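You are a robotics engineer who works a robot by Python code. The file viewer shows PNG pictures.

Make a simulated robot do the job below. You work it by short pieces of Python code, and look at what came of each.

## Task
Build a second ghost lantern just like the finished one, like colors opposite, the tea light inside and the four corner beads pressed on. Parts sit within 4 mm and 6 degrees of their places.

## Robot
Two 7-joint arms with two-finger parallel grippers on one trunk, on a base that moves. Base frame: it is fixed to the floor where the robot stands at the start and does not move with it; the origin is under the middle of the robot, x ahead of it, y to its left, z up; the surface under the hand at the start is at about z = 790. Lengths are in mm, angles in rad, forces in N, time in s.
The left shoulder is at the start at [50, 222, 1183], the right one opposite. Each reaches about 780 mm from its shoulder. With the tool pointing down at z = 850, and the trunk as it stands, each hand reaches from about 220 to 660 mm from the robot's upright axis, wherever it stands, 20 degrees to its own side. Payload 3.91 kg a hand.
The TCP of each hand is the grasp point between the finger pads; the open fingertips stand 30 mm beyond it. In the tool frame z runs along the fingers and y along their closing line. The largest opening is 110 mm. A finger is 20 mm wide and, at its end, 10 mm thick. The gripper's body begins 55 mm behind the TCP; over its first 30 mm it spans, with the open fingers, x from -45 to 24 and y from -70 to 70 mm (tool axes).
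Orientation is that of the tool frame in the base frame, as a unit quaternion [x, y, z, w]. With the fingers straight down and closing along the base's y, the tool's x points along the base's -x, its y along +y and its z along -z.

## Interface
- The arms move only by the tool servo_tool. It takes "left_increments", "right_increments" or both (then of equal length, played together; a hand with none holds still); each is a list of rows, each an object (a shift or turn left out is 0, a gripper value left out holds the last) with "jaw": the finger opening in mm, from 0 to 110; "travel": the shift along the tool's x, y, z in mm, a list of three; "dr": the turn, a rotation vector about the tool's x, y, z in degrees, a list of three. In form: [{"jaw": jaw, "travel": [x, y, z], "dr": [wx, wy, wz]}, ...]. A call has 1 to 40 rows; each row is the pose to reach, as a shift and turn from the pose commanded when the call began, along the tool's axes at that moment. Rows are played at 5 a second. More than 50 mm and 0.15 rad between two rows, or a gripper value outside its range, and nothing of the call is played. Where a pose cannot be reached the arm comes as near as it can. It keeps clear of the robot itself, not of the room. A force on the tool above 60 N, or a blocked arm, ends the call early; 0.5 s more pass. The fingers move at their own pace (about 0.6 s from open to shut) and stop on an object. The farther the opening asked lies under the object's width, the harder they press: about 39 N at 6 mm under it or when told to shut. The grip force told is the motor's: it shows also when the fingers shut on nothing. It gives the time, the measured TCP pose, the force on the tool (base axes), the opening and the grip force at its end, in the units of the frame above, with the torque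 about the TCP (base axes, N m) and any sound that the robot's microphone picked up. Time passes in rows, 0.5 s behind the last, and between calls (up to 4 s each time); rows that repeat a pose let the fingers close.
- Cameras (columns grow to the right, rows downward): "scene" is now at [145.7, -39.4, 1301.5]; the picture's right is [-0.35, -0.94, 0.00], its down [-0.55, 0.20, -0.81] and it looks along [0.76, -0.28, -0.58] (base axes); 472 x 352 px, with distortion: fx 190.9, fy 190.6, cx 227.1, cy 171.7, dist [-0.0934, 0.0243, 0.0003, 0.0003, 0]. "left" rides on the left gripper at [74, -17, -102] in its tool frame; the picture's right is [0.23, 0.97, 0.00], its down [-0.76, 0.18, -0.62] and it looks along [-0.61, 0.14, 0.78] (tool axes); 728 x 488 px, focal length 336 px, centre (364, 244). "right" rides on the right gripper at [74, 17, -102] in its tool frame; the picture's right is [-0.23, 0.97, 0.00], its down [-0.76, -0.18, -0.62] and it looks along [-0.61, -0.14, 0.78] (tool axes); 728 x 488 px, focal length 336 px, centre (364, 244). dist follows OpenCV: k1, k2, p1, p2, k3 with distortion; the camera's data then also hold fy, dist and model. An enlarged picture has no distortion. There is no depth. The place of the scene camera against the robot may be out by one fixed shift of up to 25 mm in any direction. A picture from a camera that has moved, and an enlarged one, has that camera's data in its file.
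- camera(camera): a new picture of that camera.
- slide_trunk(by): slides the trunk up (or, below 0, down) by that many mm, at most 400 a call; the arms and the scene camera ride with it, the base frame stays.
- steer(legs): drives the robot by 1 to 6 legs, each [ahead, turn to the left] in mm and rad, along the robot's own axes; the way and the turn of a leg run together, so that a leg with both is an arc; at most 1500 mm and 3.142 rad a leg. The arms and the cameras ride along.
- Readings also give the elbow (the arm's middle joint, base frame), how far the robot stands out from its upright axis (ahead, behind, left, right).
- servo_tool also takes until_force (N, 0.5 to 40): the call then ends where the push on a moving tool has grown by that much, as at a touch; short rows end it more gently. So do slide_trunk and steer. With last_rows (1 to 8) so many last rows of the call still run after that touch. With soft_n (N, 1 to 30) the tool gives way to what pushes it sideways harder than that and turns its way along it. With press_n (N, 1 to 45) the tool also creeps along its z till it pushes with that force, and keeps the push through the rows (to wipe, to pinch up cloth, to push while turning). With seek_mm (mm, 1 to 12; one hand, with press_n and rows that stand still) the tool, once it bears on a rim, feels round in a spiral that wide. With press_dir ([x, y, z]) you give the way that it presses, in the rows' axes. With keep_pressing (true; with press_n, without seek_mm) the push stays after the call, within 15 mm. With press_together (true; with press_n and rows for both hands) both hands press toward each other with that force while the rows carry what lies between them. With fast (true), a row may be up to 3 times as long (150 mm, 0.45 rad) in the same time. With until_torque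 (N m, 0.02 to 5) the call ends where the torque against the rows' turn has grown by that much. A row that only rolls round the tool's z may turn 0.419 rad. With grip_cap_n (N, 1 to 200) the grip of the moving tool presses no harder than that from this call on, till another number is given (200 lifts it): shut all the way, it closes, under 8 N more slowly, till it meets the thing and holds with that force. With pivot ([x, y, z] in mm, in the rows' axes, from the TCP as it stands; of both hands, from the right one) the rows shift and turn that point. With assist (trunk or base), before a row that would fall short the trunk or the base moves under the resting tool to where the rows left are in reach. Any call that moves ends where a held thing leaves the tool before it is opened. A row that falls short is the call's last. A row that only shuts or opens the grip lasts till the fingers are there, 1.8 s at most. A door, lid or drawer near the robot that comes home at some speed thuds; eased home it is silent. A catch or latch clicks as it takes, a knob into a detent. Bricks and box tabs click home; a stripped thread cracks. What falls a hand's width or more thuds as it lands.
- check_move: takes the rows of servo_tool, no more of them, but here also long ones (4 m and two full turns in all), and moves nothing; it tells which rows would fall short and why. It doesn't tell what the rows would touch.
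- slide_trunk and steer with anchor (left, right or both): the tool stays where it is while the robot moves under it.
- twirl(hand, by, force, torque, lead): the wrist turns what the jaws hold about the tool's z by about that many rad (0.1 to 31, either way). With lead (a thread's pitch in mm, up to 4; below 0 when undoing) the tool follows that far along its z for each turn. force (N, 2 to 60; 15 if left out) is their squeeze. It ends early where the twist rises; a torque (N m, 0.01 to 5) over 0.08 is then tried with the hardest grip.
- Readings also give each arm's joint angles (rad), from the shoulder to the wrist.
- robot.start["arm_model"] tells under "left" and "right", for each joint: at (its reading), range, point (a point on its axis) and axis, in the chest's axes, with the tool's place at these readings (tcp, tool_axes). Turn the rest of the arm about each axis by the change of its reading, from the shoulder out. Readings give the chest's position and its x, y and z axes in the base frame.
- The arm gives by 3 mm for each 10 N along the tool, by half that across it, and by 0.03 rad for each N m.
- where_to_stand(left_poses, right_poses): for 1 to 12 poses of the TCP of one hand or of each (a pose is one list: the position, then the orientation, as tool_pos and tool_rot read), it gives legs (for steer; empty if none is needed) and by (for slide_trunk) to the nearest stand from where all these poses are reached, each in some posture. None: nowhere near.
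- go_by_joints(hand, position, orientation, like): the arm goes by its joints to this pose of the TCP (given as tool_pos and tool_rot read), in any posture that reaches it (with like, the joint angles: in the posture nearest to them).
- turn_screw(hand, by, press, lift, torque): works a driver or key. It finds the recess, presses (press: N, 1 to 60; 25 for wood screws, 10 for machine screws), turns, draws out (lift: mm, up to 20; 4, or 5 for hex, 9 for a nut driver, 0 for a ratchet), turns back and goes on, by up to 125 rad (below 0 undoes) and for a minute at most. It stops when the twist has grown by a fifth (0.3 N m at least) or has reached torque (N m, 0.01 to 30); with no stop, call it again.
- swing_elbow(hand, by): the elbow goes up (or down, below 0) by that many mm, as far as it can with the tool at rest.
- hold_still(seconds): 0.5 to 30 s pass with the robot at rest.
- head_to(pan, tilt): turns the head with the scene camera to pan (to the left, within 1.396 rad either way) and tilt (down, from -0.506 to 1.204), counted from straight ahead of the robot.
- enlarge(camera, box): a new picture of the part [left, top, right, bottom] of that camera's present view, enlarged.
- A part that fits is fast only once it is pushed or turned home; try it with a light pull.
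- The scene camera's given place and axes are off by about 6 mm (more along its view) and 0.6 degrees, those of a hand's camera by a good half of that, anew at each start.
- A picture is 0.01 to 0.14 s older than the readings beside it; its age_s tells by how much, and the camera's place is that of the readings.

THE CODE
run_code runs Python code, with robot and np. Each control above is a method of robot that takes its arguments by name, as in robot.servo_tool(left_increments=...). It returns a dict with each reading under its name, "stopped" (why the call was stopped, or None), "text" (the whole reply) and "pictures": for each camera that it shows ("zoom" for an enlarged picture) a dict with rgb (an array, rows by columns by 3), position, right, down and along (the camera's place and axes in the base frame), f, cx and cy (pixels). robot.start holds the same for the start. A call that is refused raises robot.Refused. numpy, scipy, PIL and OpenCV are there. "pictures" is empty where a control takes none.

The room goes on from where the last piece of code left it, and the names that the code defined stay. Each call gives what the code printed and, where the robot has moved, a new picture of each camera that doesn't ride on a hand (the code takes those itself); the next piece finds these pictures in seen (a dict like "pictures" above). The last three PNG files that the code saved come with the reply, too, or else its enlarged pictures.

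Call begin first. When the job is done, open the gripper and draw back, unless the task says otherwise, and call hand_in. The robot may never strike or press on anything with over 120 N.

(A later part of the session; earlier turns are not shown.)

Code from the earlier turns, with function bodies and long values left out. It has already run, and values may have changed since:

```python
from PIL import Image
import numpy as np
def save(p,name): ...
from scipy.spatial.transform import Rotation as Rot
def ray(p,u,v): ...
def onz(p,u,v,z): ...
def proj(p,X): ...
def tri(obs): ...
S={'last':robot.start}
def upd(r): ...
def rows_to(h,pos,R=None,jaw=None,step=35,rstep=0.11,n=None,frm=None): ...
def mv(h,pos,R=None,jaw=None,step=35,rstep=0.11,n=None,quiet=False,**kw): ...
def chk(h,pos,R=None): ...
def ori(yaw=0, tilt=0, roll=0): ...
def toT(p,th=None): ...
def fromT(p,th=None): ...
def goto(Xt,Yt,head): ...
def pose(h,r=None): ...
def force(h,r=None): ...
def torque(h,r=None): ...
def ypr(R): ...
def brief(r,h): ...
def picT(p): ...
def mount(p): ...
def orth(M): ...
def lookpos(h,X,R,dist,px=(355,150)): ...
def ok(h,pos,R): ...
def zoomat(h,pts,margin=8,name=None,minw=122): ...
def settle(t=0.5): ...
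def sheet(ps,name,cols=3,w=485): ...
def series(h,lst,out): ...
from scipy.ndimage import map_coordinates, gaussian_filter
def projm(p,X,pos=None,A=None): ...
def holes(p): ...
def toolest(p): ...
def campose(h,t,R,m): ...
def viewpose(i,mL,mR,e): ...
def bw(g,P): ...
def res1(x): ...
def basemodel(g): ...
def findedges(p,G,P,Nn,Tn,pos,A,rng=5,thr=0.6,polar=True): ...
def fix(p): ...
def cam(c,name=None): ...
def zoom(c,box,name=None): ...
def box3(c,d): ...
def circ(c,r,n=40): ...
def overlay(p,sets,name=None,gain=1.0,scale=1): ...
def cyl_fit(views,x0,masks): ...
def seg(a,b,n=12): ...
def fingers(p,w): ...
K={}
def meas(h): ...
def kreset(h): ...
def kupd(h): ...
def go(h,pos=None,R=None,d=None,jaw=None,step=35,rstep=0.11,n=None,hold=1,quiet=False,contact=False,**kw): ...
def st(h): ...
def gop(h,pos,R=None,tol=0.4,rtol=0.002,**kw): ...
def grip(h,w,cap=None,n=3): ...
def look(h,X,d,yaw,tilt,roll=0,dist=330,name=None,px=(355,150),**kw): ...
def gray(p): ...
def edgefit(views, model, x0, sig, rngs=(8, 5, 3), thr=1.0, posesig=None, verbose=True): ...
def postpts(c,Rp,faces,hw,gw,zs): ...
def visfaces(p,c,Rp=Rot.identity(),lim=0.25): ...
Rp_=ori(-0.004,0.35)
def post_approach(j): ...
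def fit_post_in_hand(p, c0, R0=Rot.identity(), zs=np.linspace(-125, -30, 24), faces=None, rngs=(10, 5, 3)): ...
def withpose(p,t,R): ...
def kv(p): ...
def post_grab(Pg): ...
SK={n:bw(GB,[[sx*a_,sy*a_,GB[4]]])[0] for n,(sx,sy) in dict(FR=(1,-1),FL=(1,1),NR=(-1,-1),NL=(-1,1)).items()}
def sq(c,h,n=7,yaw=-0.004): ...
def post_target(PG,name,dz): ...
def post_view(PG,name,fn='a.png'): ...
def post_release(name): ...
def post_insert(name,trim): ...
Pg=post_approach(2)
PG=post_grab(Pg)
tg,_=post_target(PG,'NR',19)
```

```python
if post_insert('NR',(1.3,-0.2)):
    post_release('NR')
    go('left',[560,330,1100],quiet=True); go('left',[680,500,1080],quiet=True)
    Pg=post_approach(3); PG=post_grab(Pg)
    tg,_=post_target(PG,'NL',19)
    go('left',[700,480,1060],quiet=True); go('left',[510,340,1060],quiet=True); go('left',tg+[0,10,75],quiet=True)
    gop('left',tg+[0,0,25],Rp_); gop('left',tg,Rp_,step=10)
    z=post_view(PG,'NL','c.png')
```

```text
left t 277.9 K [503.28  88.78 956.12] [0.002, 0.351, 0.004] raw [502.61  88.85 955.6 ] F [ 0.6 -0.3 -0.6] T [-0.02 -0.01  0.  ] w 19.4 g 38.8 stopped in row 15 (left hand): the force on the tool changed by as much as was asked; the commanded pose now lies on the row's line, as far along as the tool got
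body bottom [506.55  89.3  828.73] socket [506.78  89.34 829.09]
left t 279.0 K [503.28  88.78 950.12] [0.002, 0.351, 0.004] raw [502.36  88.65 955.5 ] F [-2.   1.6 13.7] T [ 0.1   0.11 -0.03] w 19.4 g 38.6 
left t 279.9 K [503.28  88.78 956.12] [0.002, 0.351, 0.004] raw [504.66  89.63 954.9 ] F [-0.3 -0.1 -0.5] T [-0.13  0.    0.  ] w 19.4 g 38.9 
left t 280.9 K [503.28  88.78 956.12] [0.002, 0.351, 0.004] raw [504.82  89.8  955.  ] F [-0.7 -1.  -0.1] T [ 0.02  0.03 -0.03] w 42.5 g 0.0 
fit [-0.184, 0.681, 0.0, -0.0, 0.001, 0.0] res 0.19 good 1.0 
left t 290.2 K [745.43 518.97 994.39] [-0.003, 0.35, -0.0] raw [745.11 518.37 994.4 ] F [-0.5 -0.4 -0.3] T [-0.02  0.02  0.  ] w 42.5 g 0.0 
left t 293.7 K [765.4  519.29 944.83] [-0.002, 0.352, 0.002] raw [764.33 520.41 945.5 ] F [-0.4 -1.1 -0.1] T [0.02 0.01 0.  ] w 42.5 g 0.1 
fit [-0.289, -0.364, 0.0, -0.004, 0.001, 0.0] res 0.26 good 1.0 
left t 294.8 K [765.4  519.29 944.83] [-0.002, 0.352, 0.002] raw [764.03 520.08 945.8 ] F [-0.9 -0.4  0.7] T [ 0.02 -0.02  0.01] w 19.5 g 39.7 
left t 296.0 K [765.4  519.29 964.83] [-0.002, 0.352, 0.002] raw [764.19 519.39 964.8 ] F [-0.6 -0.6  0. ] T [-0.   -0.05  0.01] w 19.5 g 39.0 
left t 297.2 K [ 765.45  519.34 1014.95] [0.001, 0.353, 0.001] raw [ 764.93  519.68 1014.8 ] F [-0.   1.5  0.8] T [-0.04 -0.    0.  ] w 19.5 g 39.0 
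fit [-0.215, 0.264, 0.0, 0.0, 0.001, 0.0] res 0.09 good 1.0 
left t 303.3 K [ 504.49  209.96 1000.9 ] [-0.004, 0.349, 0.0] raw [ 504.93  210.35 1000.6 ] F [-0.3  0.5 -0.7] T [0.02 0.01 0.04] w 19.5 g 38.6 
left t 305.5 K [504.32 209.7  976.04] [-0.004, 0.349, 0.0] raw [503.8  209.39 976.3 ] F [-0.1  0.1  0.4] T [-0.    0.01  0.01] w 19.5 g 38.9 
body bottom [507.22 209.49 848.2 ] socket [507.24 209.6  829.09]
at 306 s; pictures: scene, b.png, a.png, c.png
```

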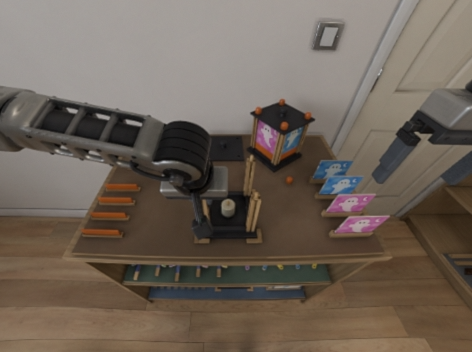

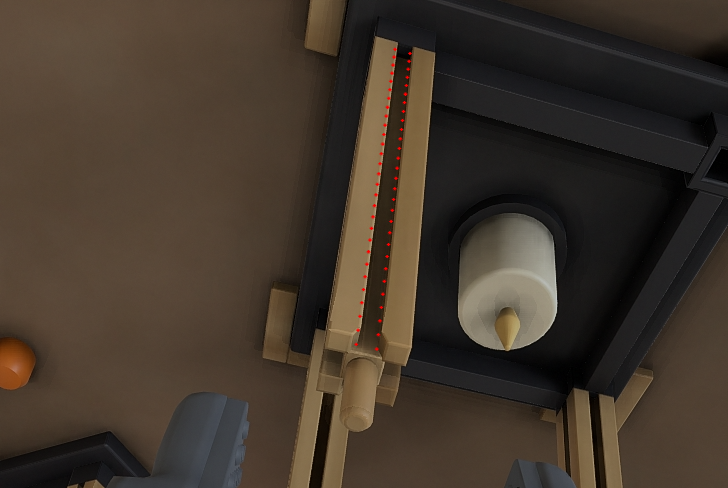

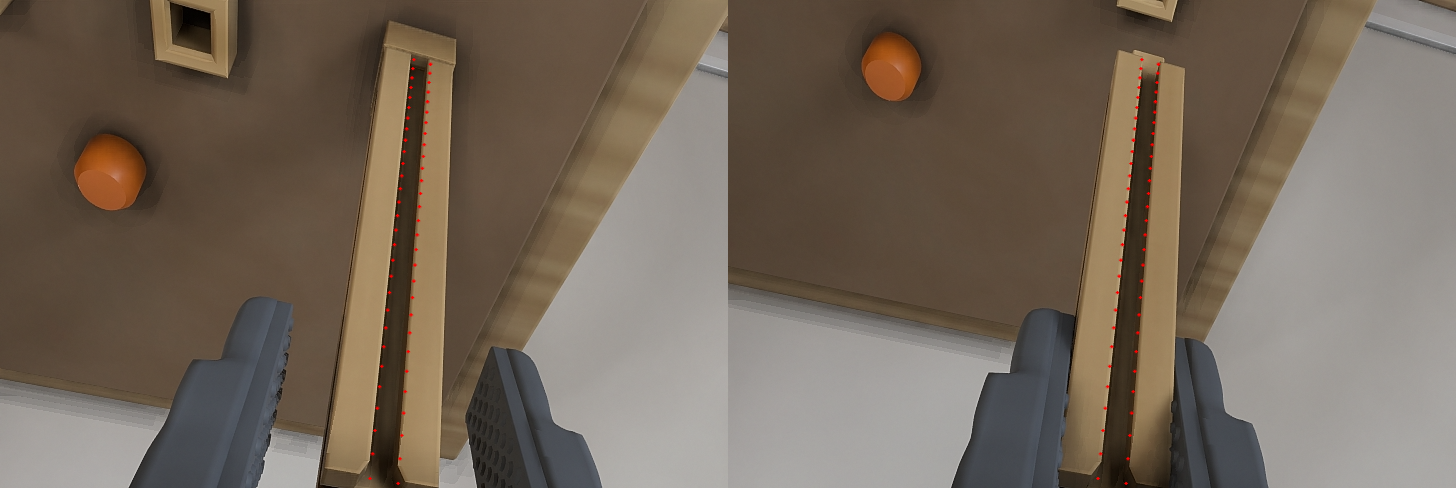

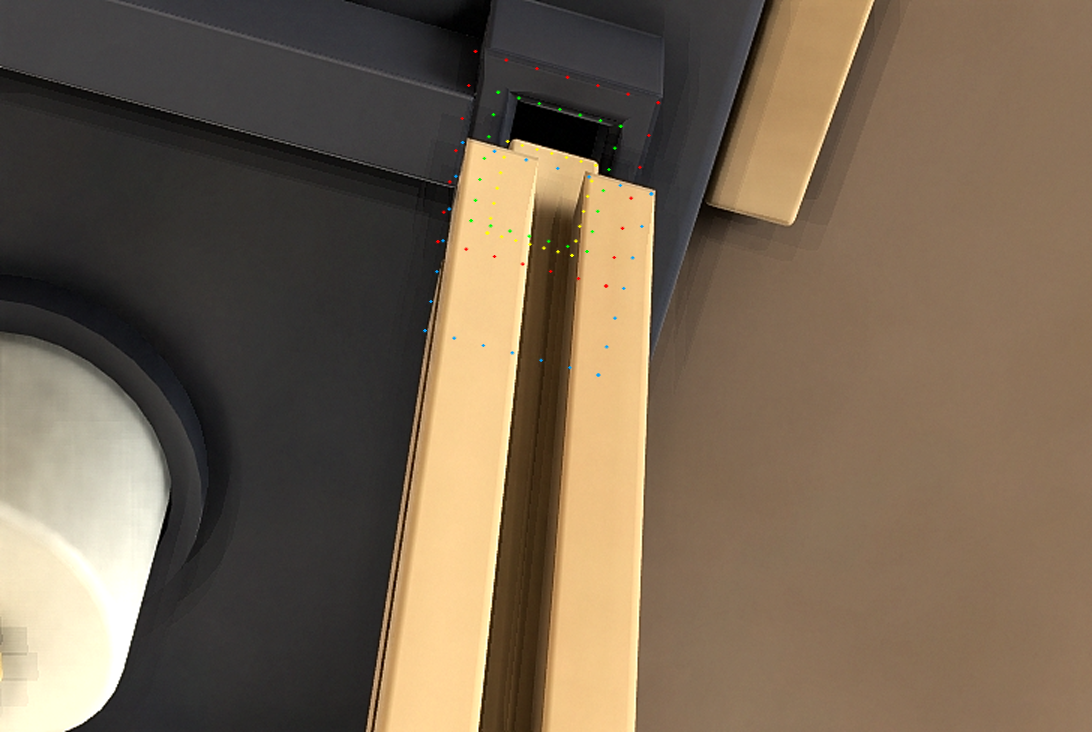

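```python
if post_insert('NL',(-0.1,0.2)):
    post_release('NL')
    go('left',[500,400,1100],ori(0.4,0.1),quiet=True,jaw=110)
    SV=[]
    for X,yaw,tilt in [(520,0.0,0.25),(630,0.0,0.2),(630,1.57,0.0),(520,1.57,0.0)]:
        SV.append(kv(look('left',[X,505.7,828],[32,56,8],yaw,tilt,dist=270,px=(355,130))))
    sheet(SV,'c.png',cols=2,w=728)
```

```text
left t 310.1 K [503.71 208.93 957.36] [-0.005, 0.356, 0.001] raw [503.2  210.12 956.6 ] F [ 0.6 -1.  -0.4] T [0.04 0.   0.  ] w 19.5 g 38.4 stopped in row 16 (left hand): the force on the tool changed by as much as was asked; the commanded pose now lies on the row's line, as far along as the tool got
body bottom [507.51 208.82 829.54] socket [507.24 209.6  829.09]
left t 311.1 K [503.71 208.93 951.36] [-0.005, 0.356, 0.001] raw [502.95 209.92 956.5 ] F [-1.4  2.1 13.5] T [ 0.11  0.13 -0.03] w 19.5 g 38.9 
left t 311.8 K [503.71 208.93 957.36] [-0.005, 0.356, 0.001] raw [503.64 210.08 956.6 ] F [-0.3 -0.1 -0.5] T [-0.02  0.07  0.02] w 19.5 g 39.0 
left t 312.8 K [503.71 208.93 957.36] [-0.005, 0.356, 0.001] raw [503.7  210.21 956.7 ] F [ 0.2 -0.6  0.8] T [-0.01 -0.01  0.01] w 42.3 g 0.0 
fit [-0.048, 0.358, -0.0, -0.001, 0.0, 0.0] res 0.08 good 1.0 
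left t 318.4 K [464.62 510.64 972.53] [-0.004, 0.251, 0.004] raw [463.84 510.88 971.9 ] F [ 1.1 -1.  -0.5] T [ 0.01 -0.02 -0.01] w 109.9 g 0.1 
left t 319.7 K [584.08 506.94 973.91] [-0.002, 0.197, 0.001] raw [583.46 507.84 973.1 ] F [ 0.4 -0.4 -0.4] T [0.03 0.01 0.03] w 109.9 g 0.1 
left t 323.1 K [627.96 490.15 981.19] [1.578, -0.005, 0.0] raw [628.17 490.88 981.1 ] F [ 0.8 -0.2  0. ] T [-0.01 -0.01  0.  ] w 109.9 g 0.1 
left t 324.8 K [516.83 489.95 977.82] [1.568, 0.006, -0.002] raw [517.01 491.02 975.7 ] F [-0.   0.1  0.1] T [ 0.02  0.04 -0.03] w 109.9 g 0.0
at 325 s; pictures: scene, a.png, b.png, c.png
```

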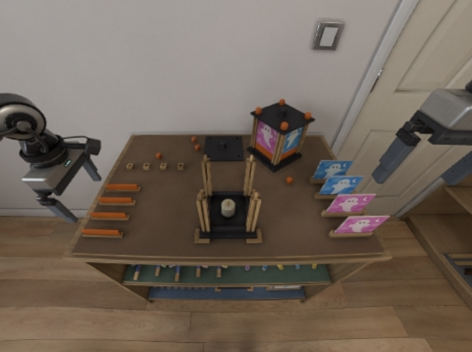

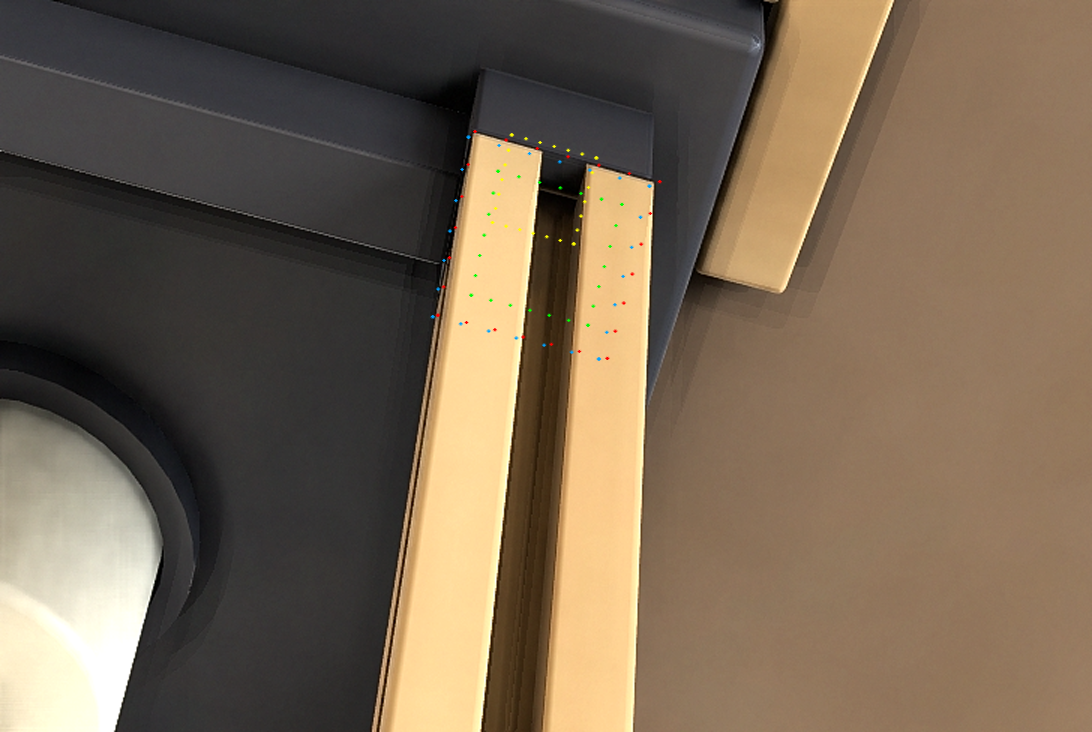

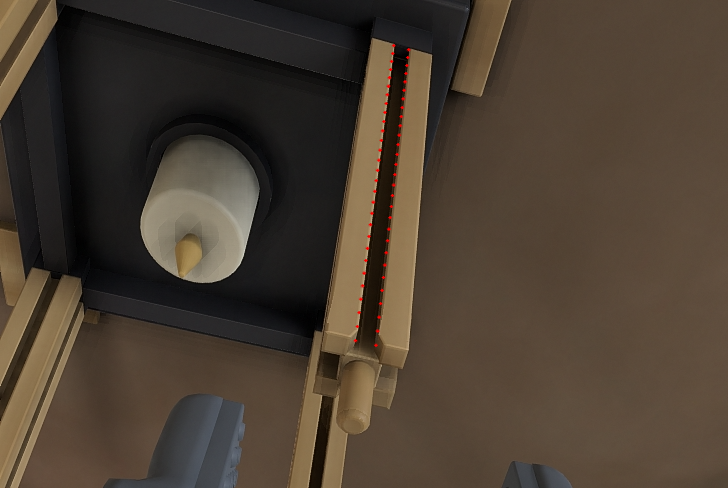

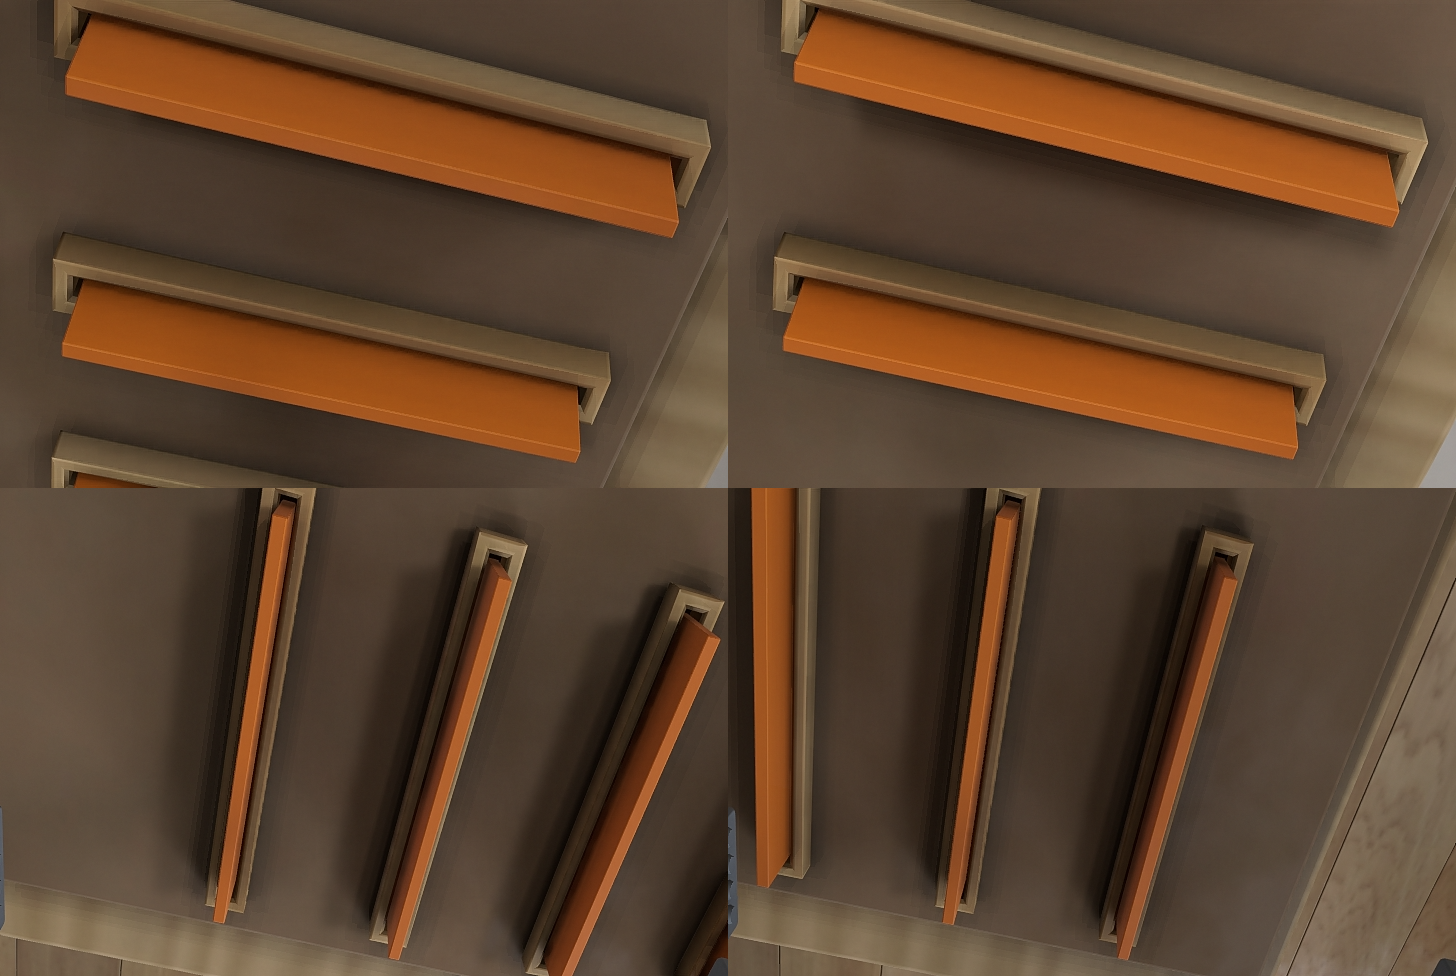

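```python
E={1:[((0,66.5,84),(3,498.5,88.5)),((0,675.5,228),(3,395.5,471.5))],2:[((0,63.5,349),(3,280,27.5)),((0,577.5,455.5),(3,221,435))],
   3:[((1,67,72),(2,504,91)),((1,668,219),(2,393.5,470.5))],4:[((1,55.5,344),(2,284,28)),((1,568.5,453),(2,219.5,433.5))]}
STR={}
for k,v in E.items():
    o=[tri([(SV[i],u,w) for i,u,w in e]) for e in v]; print(k,o[0][0],o[1][0],o[0][1],o[1][1],np.linalg.norm(o[0][0]-o[1][0])); STR[k]=(o[0][0]+o[1][0])/2
print(STR)
print(onz(SV[0],67,74,834.6),onz(SV[0],66,94,834.6))
def reach(h,pos,R,frm=None):
    return robot.check_move(**{h+'_increments':rows_to(h,pos,R,frm=(K[h]['t'],K[h]['R']))})['text']
for pos,yaw in [([657,496,850],1.567),([627,139,875],1.567),([507,139,875],1.567),([557,89,875],-0.004),([557,209,875],-0.004),([577,89,875],3.137),([577,209,875],3.137)]:
    print(pos,yaw,reach('left',pos,ori(yaw,0)))
```

```text
1 [493.59 451.67 830.99] [492.67 560.73 833.07] [array([-2.6, -1.9]), array([-1.4,  1.8])] [array([-1.2, -1.2]), array([-0.5,  0.8])] 109.08319603357168
2 [547.41 451.37 832.85] [548.07 560.52 832.51] [array([-5.2, -3.6]), array([-2.8,  4.9])] [array([-1.5, -1.6]), array([-0.7,  1.4])] 109.15359247861839
3 [602.65 451.61 831.96] [602.83 560.64 832.58] [array([-0.4, -0.3]), array([-0.2,  0.3])] [array([-0., -0.]), array([-0.,  0.])] 109.03514423850906
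4 [656.99 451.2  833.22] [657.93 560.46 832.4 ] [array([-1.8, -1.3]), array([-1. ,  1.7])] [array([-0.5, -0.5]), array([-0.3,  0.5])] 109.26453266421547
{1: array([493.13, 506.2 , 832.03]), 2: array([547.74, 505.94, 832.68]), 3: array([602.74, 506.12, 832.27]), 4: array([657.46, 505.83, 832.81])}
[490.06 452.9  834.6 ] [493.55 452.76 834.6 ]
[657, 496, 850] 1.567 every row is in reach
[627, 139, 875] 1.567 every row is in reach
[507, 139, 875] 1.567 every row is in reach
[557, 89, 875] -0.004 every row is in reach
[557, 209, 875] -0.004 every row is in reach
[577, 89, 875] 3.137 every row is in reach
[577, 209, 875] 3.137 every row is in reach
at 325 s; pictures: scene
```

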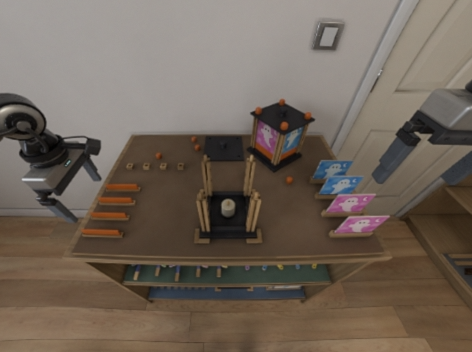

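```python
SX={1:492.9,2:547.8,3:602.7,4:657.5}; SY={1:506.3,2:506.1,3:506.0,4:505.8}
OFF=11.0
def boxpts(lo,hi,n=8):
    lo=np.array(lo,float);hi=np.array(hi,float);out=[]
    for ax in range(3):
        o=[a for a in range(3) if a!=ax]
        for u in (lo,hi):
            for v in (lo,hi):
                a=lo.copy();b=lo.copy();a[o[0]]=b[o[0]]=u[o[0]];a[o[1]]=b[o[1]]=v[o[1]];b[ax]=hi[ax]
                out.append(seg(a,b,max(2,int(abs(hi[ax]-lo[ax])/4))))
    return np.concatenate(out)
def toolview(p): return withpose(p,np.zeros(3),Rot.identity())
def strip_grab(k):
    R=ori(np.pi/2-0.005,0); tg=np.array([SX[k],SY[k],848.])+R.apply([OFF,0,0])
    go('left',tg+[0,0,110],R,jaw=24,quiet=True)
    gop('left',tg+[0,0,30],R); gop('left',tg,R,step=10)
    za=toolview(zoom('left',[290,30,470,190]))
    grip('left',0)
    go('left',d=[0,0,18],step=5,contact=True); go('left',d=[0,0,50],step=20)
    zb=toolview(zoom('left',[290,30,470,190]))
    bx=boxpts([-54.5-OFF,-1.7,15.3],[54.5-OFF,1.7,45.3])
    sheet([overlay(z,[bx]) for z in (za,zb)],'a.png',cols=2,w=728)
    return zb
zb=strip_grab(1)
```

```text
left t 327.2 K [492.67 495.35 878.15] [1.566, -0.001, -0.0] raw [492.22 495.21 877.6 ] F [-0.  -0.5  0.1] T [ 0.03  0.01 -0.02] w 23.9 g 0.1 
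left t 329.0 K [492.65 495.24 848.09] [1.566, -0.0, -0.0] raw [492.47 495.41 847.8 ] F [-0.3 -0.   0.1] T [-0.04  0.01  0.02] w 23.9 g 0.0 
left t 330.0 K [492.65 495.24 848.09] [1.566, -0.0, -0.0] raw [492.43 495.51 847.7 ] F [ 0.1 -0.9 -0.2] T [ 0.01 -0.01  0.02] w 2.2 g 39.4 
left t 331.1 K [492.65 495.24 866.09] [1.566, -0.0, -0.0] raw [492.11 494.96 865.7 ] F [0.5 0.8 0.1] T [ 0.01 -0.01 -0.01] w 2.4 g 39.1 
left t 332.1 K [492.87 495.7  916.45] [1.566, -0.002, -0.001] raw [492.55 496.62 916.5 ] F [ 0.2 -0.6  0.2] T [-0.01  0.02 -0.01] w 2.4 g 38.1
at 332 s; pictures: scene, a.png
```

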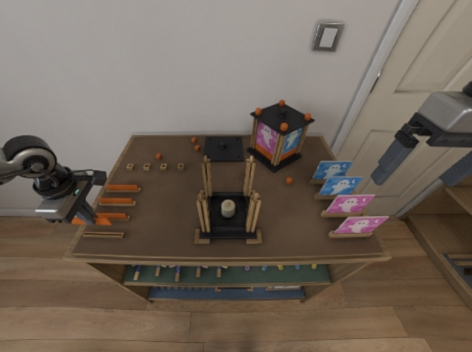

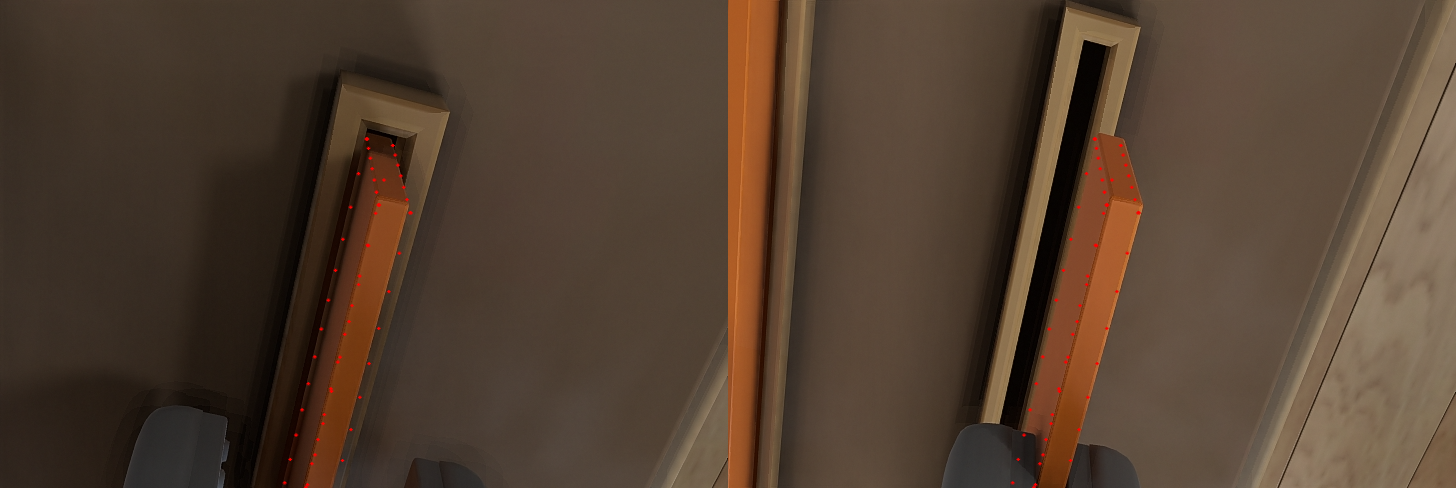

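```python
print(onz(zb,399,203,15.3),onz(zb,383,136,45.3))
WALL={'N':(SK['NR']+SK['NL'])/2,'F':(SK['FR']+SK['FL'])/2,'R':(SK['NR']+SK['FR'])/2,'L':(SK['NL']+SK['FL'])/2}
ZT=969.4
def wall_tcp(w,R,ct,zbot):
    # ct: the part's bottom middle in the tool frame
    return np.array([WALL[w][0],WALL[w][1],zbot])-R.apply(ct)
def posttop(c):
    Rz=Rot.from_euler('z',-0.004); P=[]
    for sx in (-1,1):
        for sy in (-1,1): P.append(sq([sx*7.3,sy*7.3,0],2.8,n=4,yaw=0))
    return np.array([c[0],c[1],ZT])+Rz.apply(np.concatenate(P))
def wall_view(h,w,ct,half,H,fn='a.png',th=1.7):
    k=K[h]; ex=k['R'].apply([1,0,0]); c=min(SK.values(),key=lambda s:np.linalg.norm((WALL[w]+ex*60-s)[:2]))
    z=kv(zoomat(h,box3([c[0],c[1],ZT+6],np.array([13,13,13])),margin=2,minw=90))
    bx=k['t']+k['R'].apply(boxpts(np.array(ct)+[half-12,-th,-H],np.array(ct)+[half,th,0]))
    overlay(z,[posttop(c),bx,circ([c[0],c[1],ZT+14.5],3.5,16)],fn,scale=1.5); return z
ct=np.array([-10.4,0,45.3]); Rw=ori(np.pi/2-0.004,0)
go('left',[500,400,1070],Rw,quiet=True); go('left',wall_tcp('N',Rw,ct,1020),quiet=True)
gop('left',wall_tcp('N',Rw,ct,992),Rw,step=15)
z=wall_view('left','N',ct,54.5,30)
cam('left','b.png')
```

```text
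[44.12  0.33 15.3 ] [44.25  0.27 45.3 ]
left t 337.8 K [ 506.79  139.1  1037.13] [1.567, 0.001, 0.0] raw [ 506.16  139.6  1036.3 ] F [-0.   0.3 -0.1] T [0.02 0.02 0.01] w 2.4 g 39.1
at 338 s; pictures: scene, a.png, b.png
```

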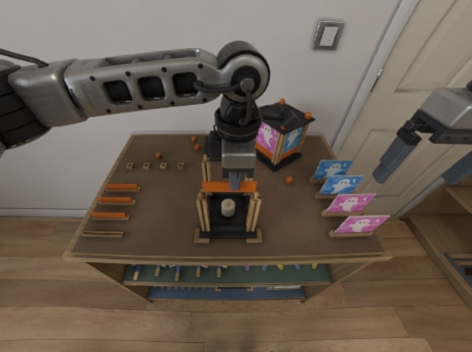

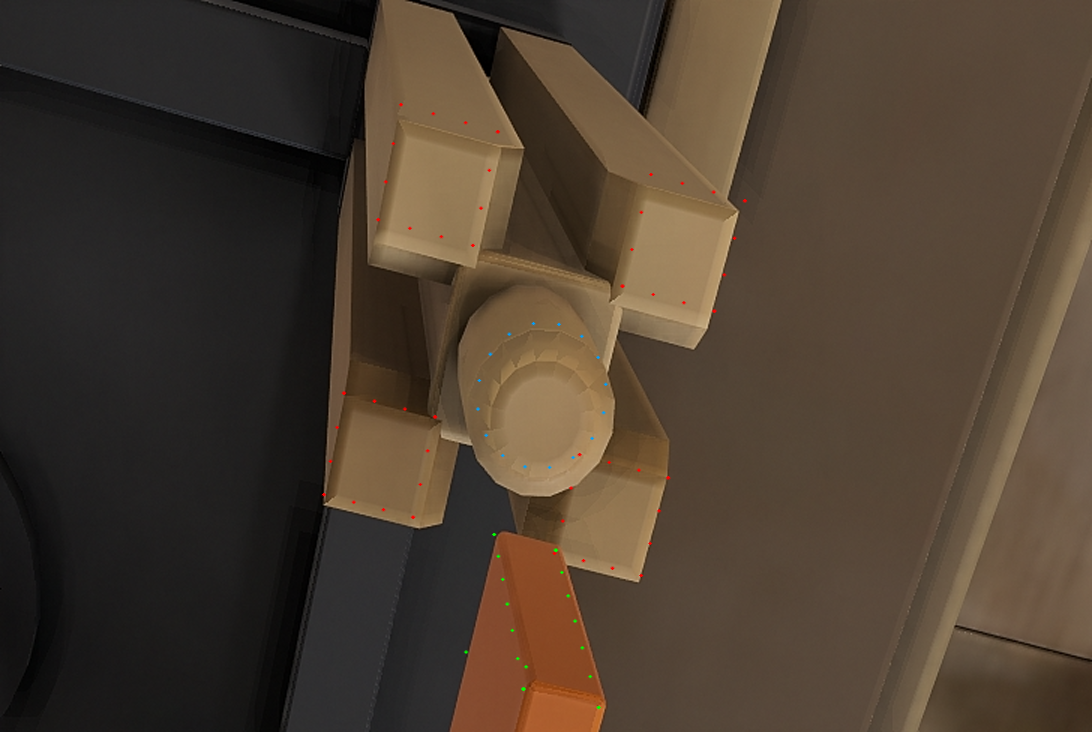

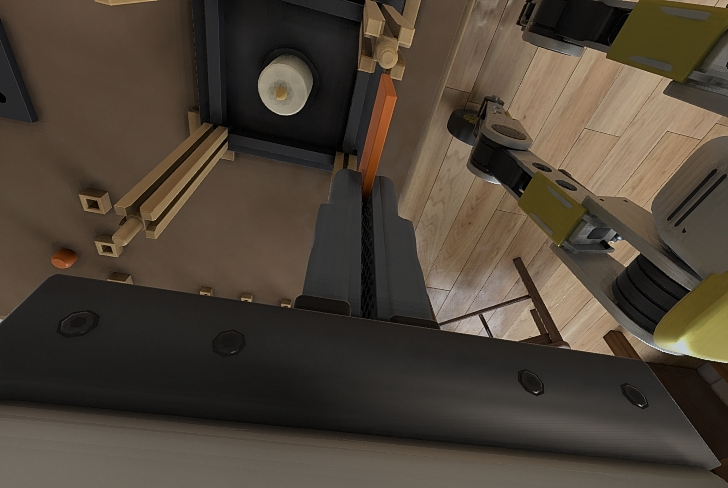

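```python
go('left',d=[0.4,0.6,-3],n=1)
go('left',d=[0,0,-15],step=2,until_force=2.5)
z1=wall_view('left','N',ct,54.5,30,'a.png')
if not S['last']['stopped']:
    go('left',d=[0,0,-16],step=1.5,until_force=2.5)
    z1=wall_view('left','N',ct,54.5,30,'b.png')
```

```text
left t 338.4 K [ 507.01  139.56 1034.17] [1.567, 0.001, 0.001] raw [ 506.28  139.86 1034.2 ] F [ 0.4 -0.9  0.5] T [ 0.06 -0.01  0.  ] w 2.4 g 39.0 
left t 340.4 K [ 506.76  139.62 1019.41] [1.567, 0.001, 0.001] raw [ 506.52  139.52 1020.  ] F [ 0.3 -0.7  0.1] T [-0.04 -0.01  0.  ] w 2.4 g 39.0 
left t 343.0 K [ 506.86  139.72 1003.02] [1.567, 0.001, 0.001] raw [ 506.9   139.35 1001.9 ] F [-0.2  0.5  0.2] T [0.02 0.03 0.  ] w 2.4 g 38.4
at 343 s; pictures: scene, a.png, b.png
```

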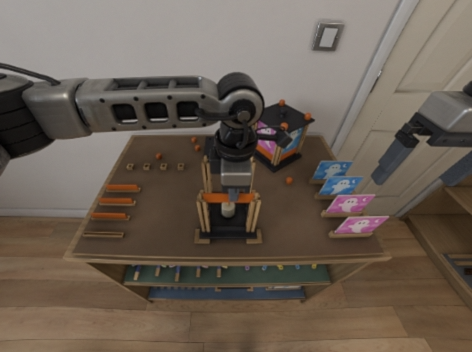

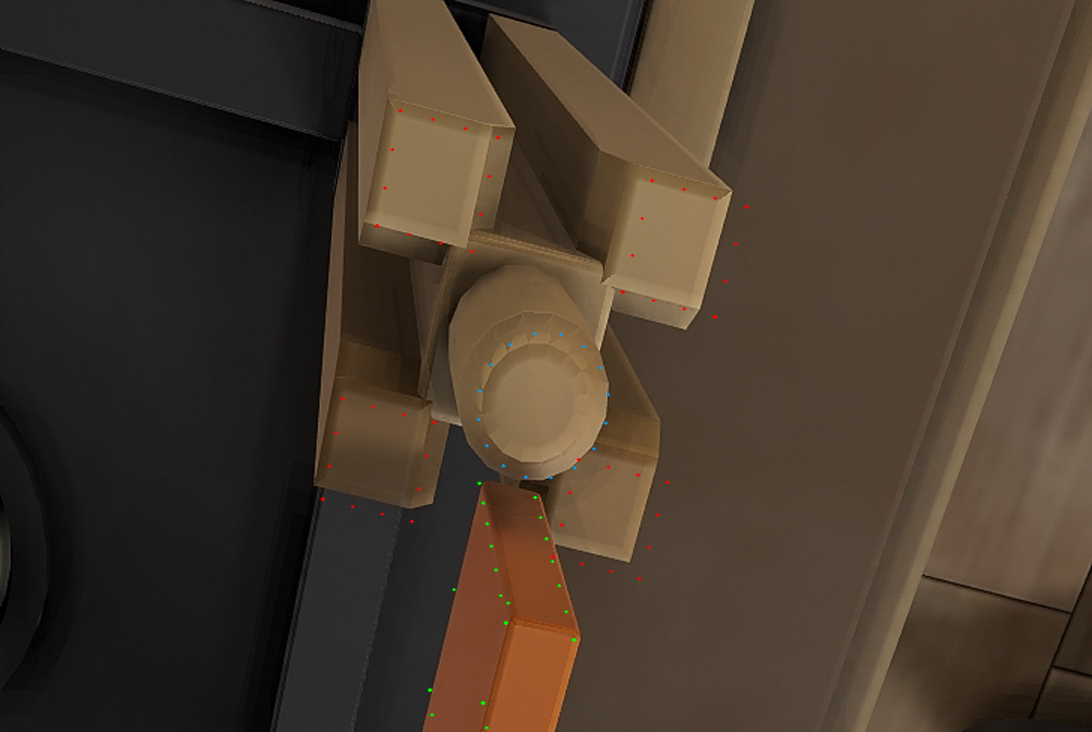

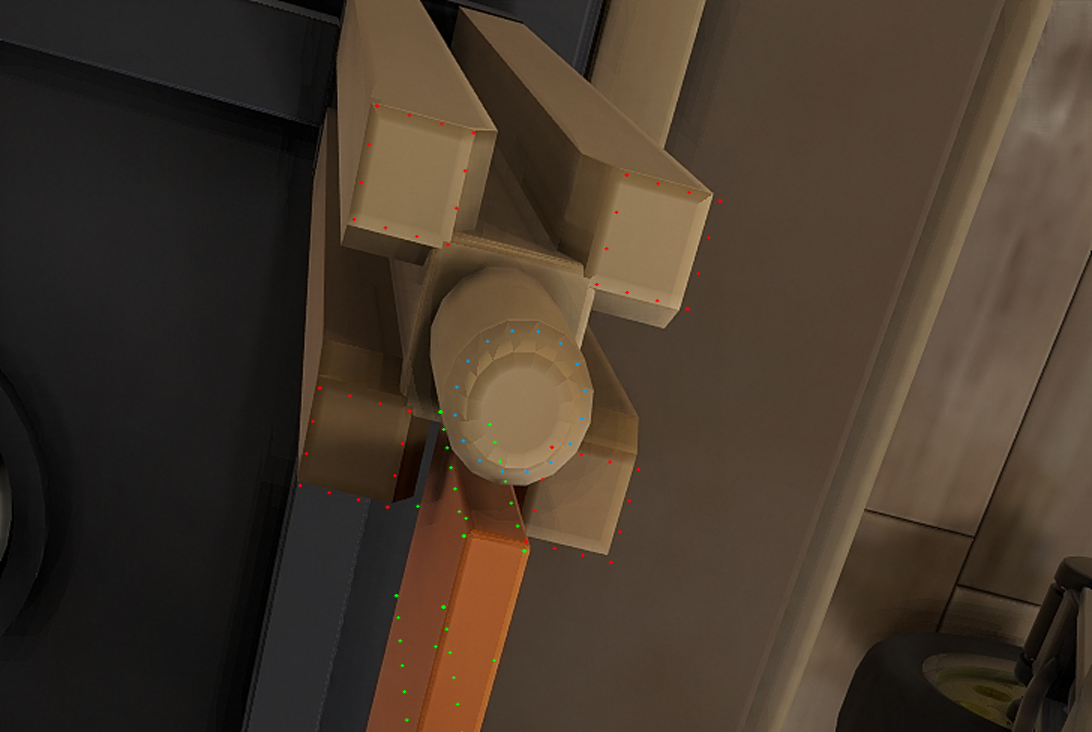

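```python
for i in range(3):
    go('left',d=[0,0,-33],step=3,until_force=3)
    if S['last']['stopped']: break
sc=cam('scene'); t=K['left']['t']; uv=projm(sc,np.array([t+[0,120,170],t+[0,-130,170],t+[0,120,-70],t+[0,-130,-70]])); 
z=zoom('scene',[uv[:,0].min(),uv[:,1].min(),uv[:,0].max(),uv[:,1].max()]); Image.fromarray(z['rgb']).resize((1180,880),Image.BICUBIC).save('a.png')
cam('left','b.png')
```

```text
left t 345.8 K [506.75 139.93 970.01] [1.567, 0.002, 0.001] raw [506.03 140.52 970.2 ] F [-0.6 -0.3  0. ] T [-0.   -0.02  0.  ] w 2.4 g 39.2 
left t 348.4 K [506.58 139.24 937.24] [1.567, 0.002, 0.001] raw [505.94 138.77 936.5 ] F [-0.1  0.1  0.6] T [-0.01  0.04  0.02] w 2.4 g 39.2 
left t 351.2 K [506.14 139.68 904.26] [1.567, 0.001, 0.001] raw [505.83 140.76 903.7 ] F [-0.7  1.  -0.1] T [0.01 0.   0.04] w 2.4 g 39.0
at 351 s; pictures: scene, a.png, b.png
```

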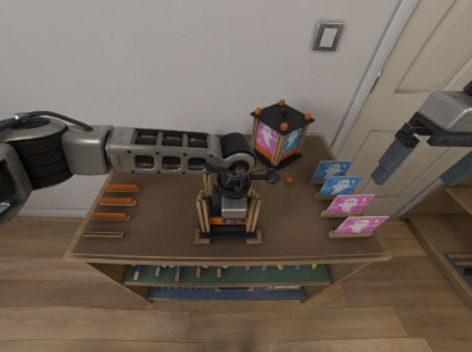

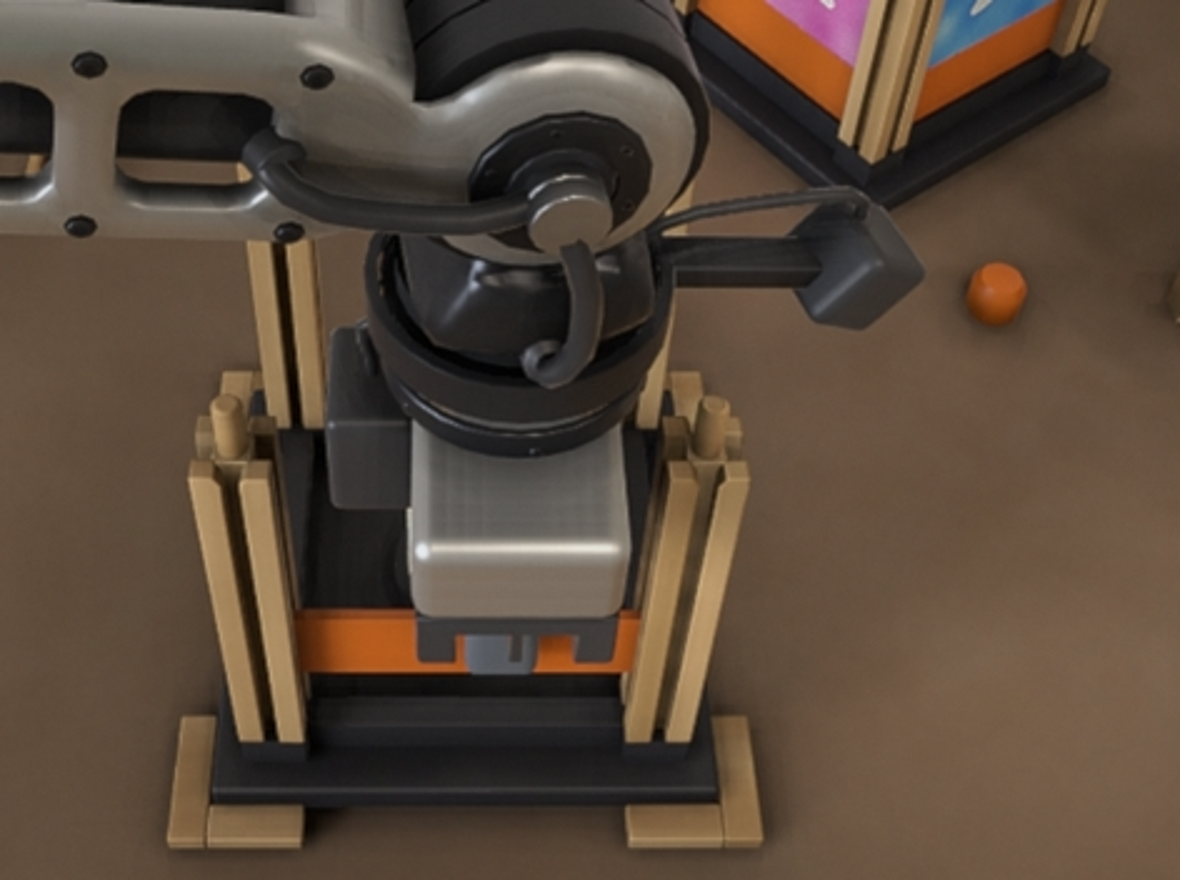

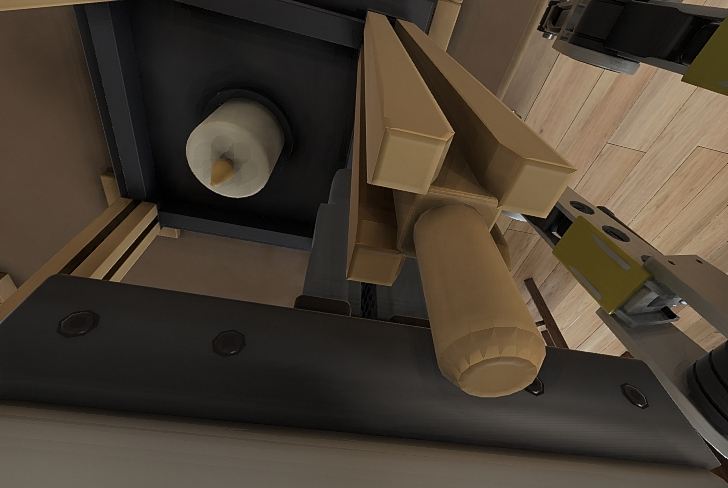

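```python
go('left',d=[0,0,-34],step=1.5,until_force=3)
z=zoom('scene',[uv[:,0].min(),uv[:,1].min(),uv[:,0].max(),uv[:,1].max()]); Image.fromarray(z['rgb']).resize((1180,880),Image.BICUBIC).save('a.png')
```

```text
left t 356.0 K [505.55 137.96 874.4 ] [1.567, 0.001, 0.0] raw [505.29 138.52 874.3 ] F [-0.6 -0.1 -0.1] T [-0.02 -0.06 -0.03] w 2.4 g 38.7 stopped in row 22 (left hand): the force on the tool changed by as much as was asked; the commanded pose now lies on the row's line, as far along as the tool got
at 356 s; pictures: scene, a.png
```

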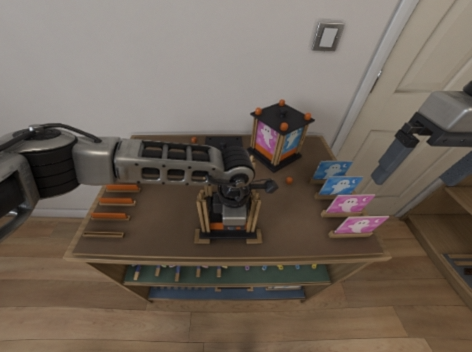

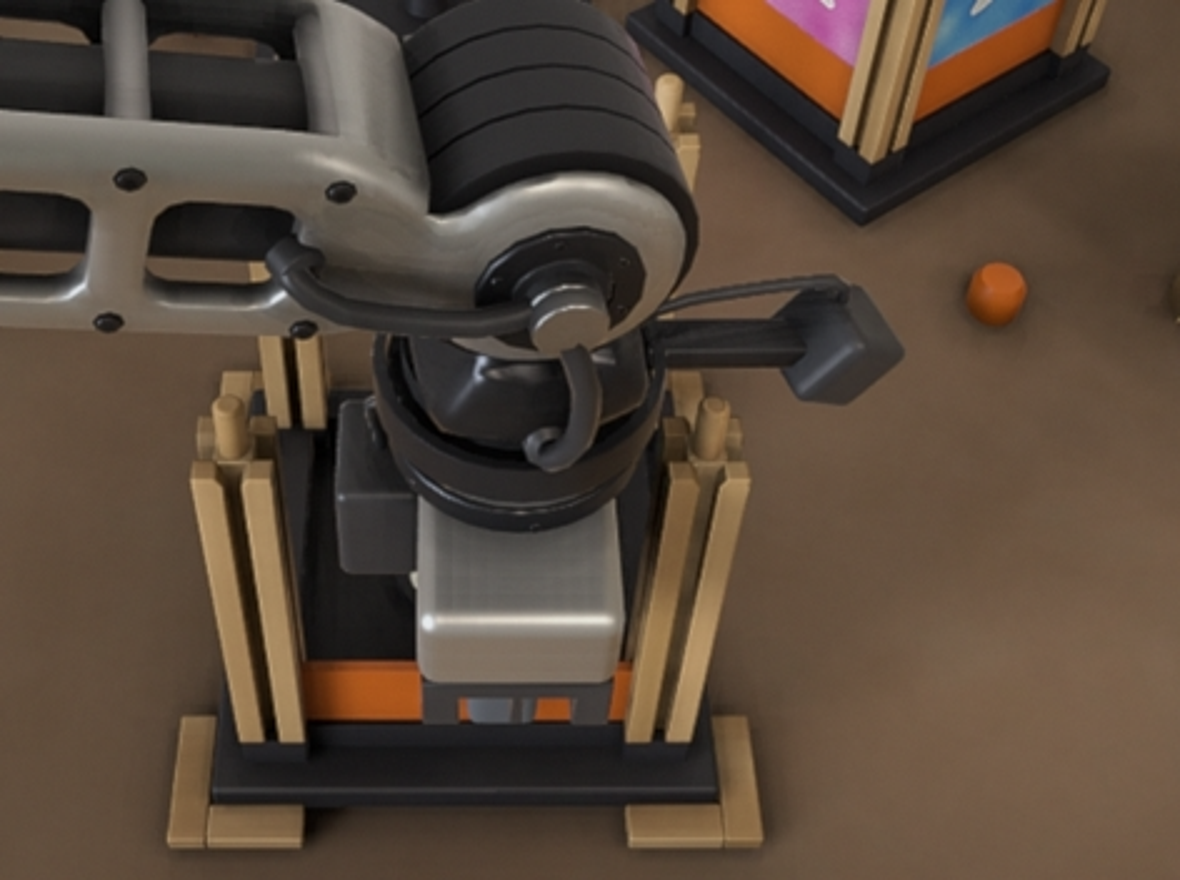

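```python
def strip_release(w):
    grip('left',14); go('left',d=[0,0,30],step=10,quiet=True); go('left',[K['left']['t'][0],K['left']['t'][1],1070],step=20)
def orange(p):
    a=p['rgb'].astype(float); return gaussian_filter(np.clip((a[...,0]-a[...,2])/(a.sum(2)+10)*300,0,255),0.8)
def strip_end(zb):
    # near end of the held strip, in the tool frame, from its outline
    q=dict(zb); q['G']=orange(zb)
    def model(x,p):
        P=np.r_[seg([x[0],x[1]-1.0,45.3],[x[0],x[1]+1.0,45.3],6),seg([x[0],x[1]+1.7,19],[x[0],x[1]+1.7,42],8),seg([x[0]-3,x[1]+1.7,15.3],[x[0]-25,x[1]+1.7,15.3],8),seg([x[0]-3,x[1]-1.7,45.3],[x[0]-25,x[1]-1.7,45.3],8)]
        Nn=np.r_[[[-1,0,0]]*6,[[0,-1,0]]*16,[[0,1,0]]*8]; Tn=np.r_[[[0,1,0]]*6,[[0,0,1]]*8,[[1,0,0]]*16]
        return P,Nn.astype(float),Tn.astype(float)
    return edgefit([q],model,[54.5-OFF,0.3],[3,1],rngs=(16,8,4))
print(strip_end(zb))
strip_release('N')
go('left',[540,400,1070],quiet=True)
zb=strip_grab(2); e=strip_end(zb); ct=np.array([e[0]-54.5,0,45.3])
go('left',[560,420,1070],Rw,quiet=True); go('left',wall_tcp('F',Rw,ct,1025),quiet=True)
gop('left',wall_tcp('F',Rw,ct,989),Rw,step=15)
z=wall_view('left','F',ct,54.5,30,'b.png')
```

```text
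fit [44.322, 0.164] res 0.36 good 1.0 
[44.32  0.16]
left t 357.0 K [505.55 137.96 874.4 ] [1.567, 0.001, 0.0] raw [504.67 139.04 874.6 ] F [-0.5  0.1  0.2] T [0.01 0.01 0.03] w 14.2 g 0.1 
left t 360.2 K [ 504.45  138.89 1069.84] [1.566, 0.001, 0.0] raw [ 504.6   139.22 1069.4 ] F [-0.1 -0.5  0. ] T [ 0.    0.   -0.02] w 14.2 g 0.1 
left t 366.0 K [547.79 495.15 877.91] [1.566, 0.0, 0.0] raw [547.67 495.36 877.4 ] F [-0.2  0.2 -0.4] T [ 0.01  0.   -0.03] w 24.3 g 0.0 
left t 367.0 K [547.65 494.8  848.22] [1.566, 0.0, 0.0] raw [546.99 494.89 848.  ] F [ 0.2 -0.7  0. ] T [-0.02  0.02 -0.03] w 24.3 g 0.0 
left t 368.0 K [547.65 494.8  848.22] [1.566, 0.0, 0.0] raw [546.8  494.82 848.2 ] F [ 0.7 -0.8  0.4] T [-0.05 -0.03  0.04] w 2.4 g 38.8 
left t 369.1 K [547.65 494.8  866.22] [1.566, 0.0, 0.0] raw [546.88 496.02 867.  ] F [-0.5 -0.2  0.5] T [-0.    0.01  0.02] w 2.4 g 38.9 
left t 370.1 K [546.62 494.79 916.16] [1.565, 0.0, -0.004] raw [545.33 494.47 915.8 ] F [-1.  -0.8 -0.7] T [ 0.03 -0.02 -0.02] w 2.2 g 39.2 
fit [42.944, 0.12] res 0.42 good 1.0 
left t 376.1 K [ 627.27  137.18 1034.11] [1.566, 0.0, -0.001] raw [ 626.82  136.96 1033.7 ] F [0.4 0.5 0.2] T [-0.    0.01  0.  ] w 2.2 g 38.9
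at 376 s; pictures: scene, a.png, b.png
```

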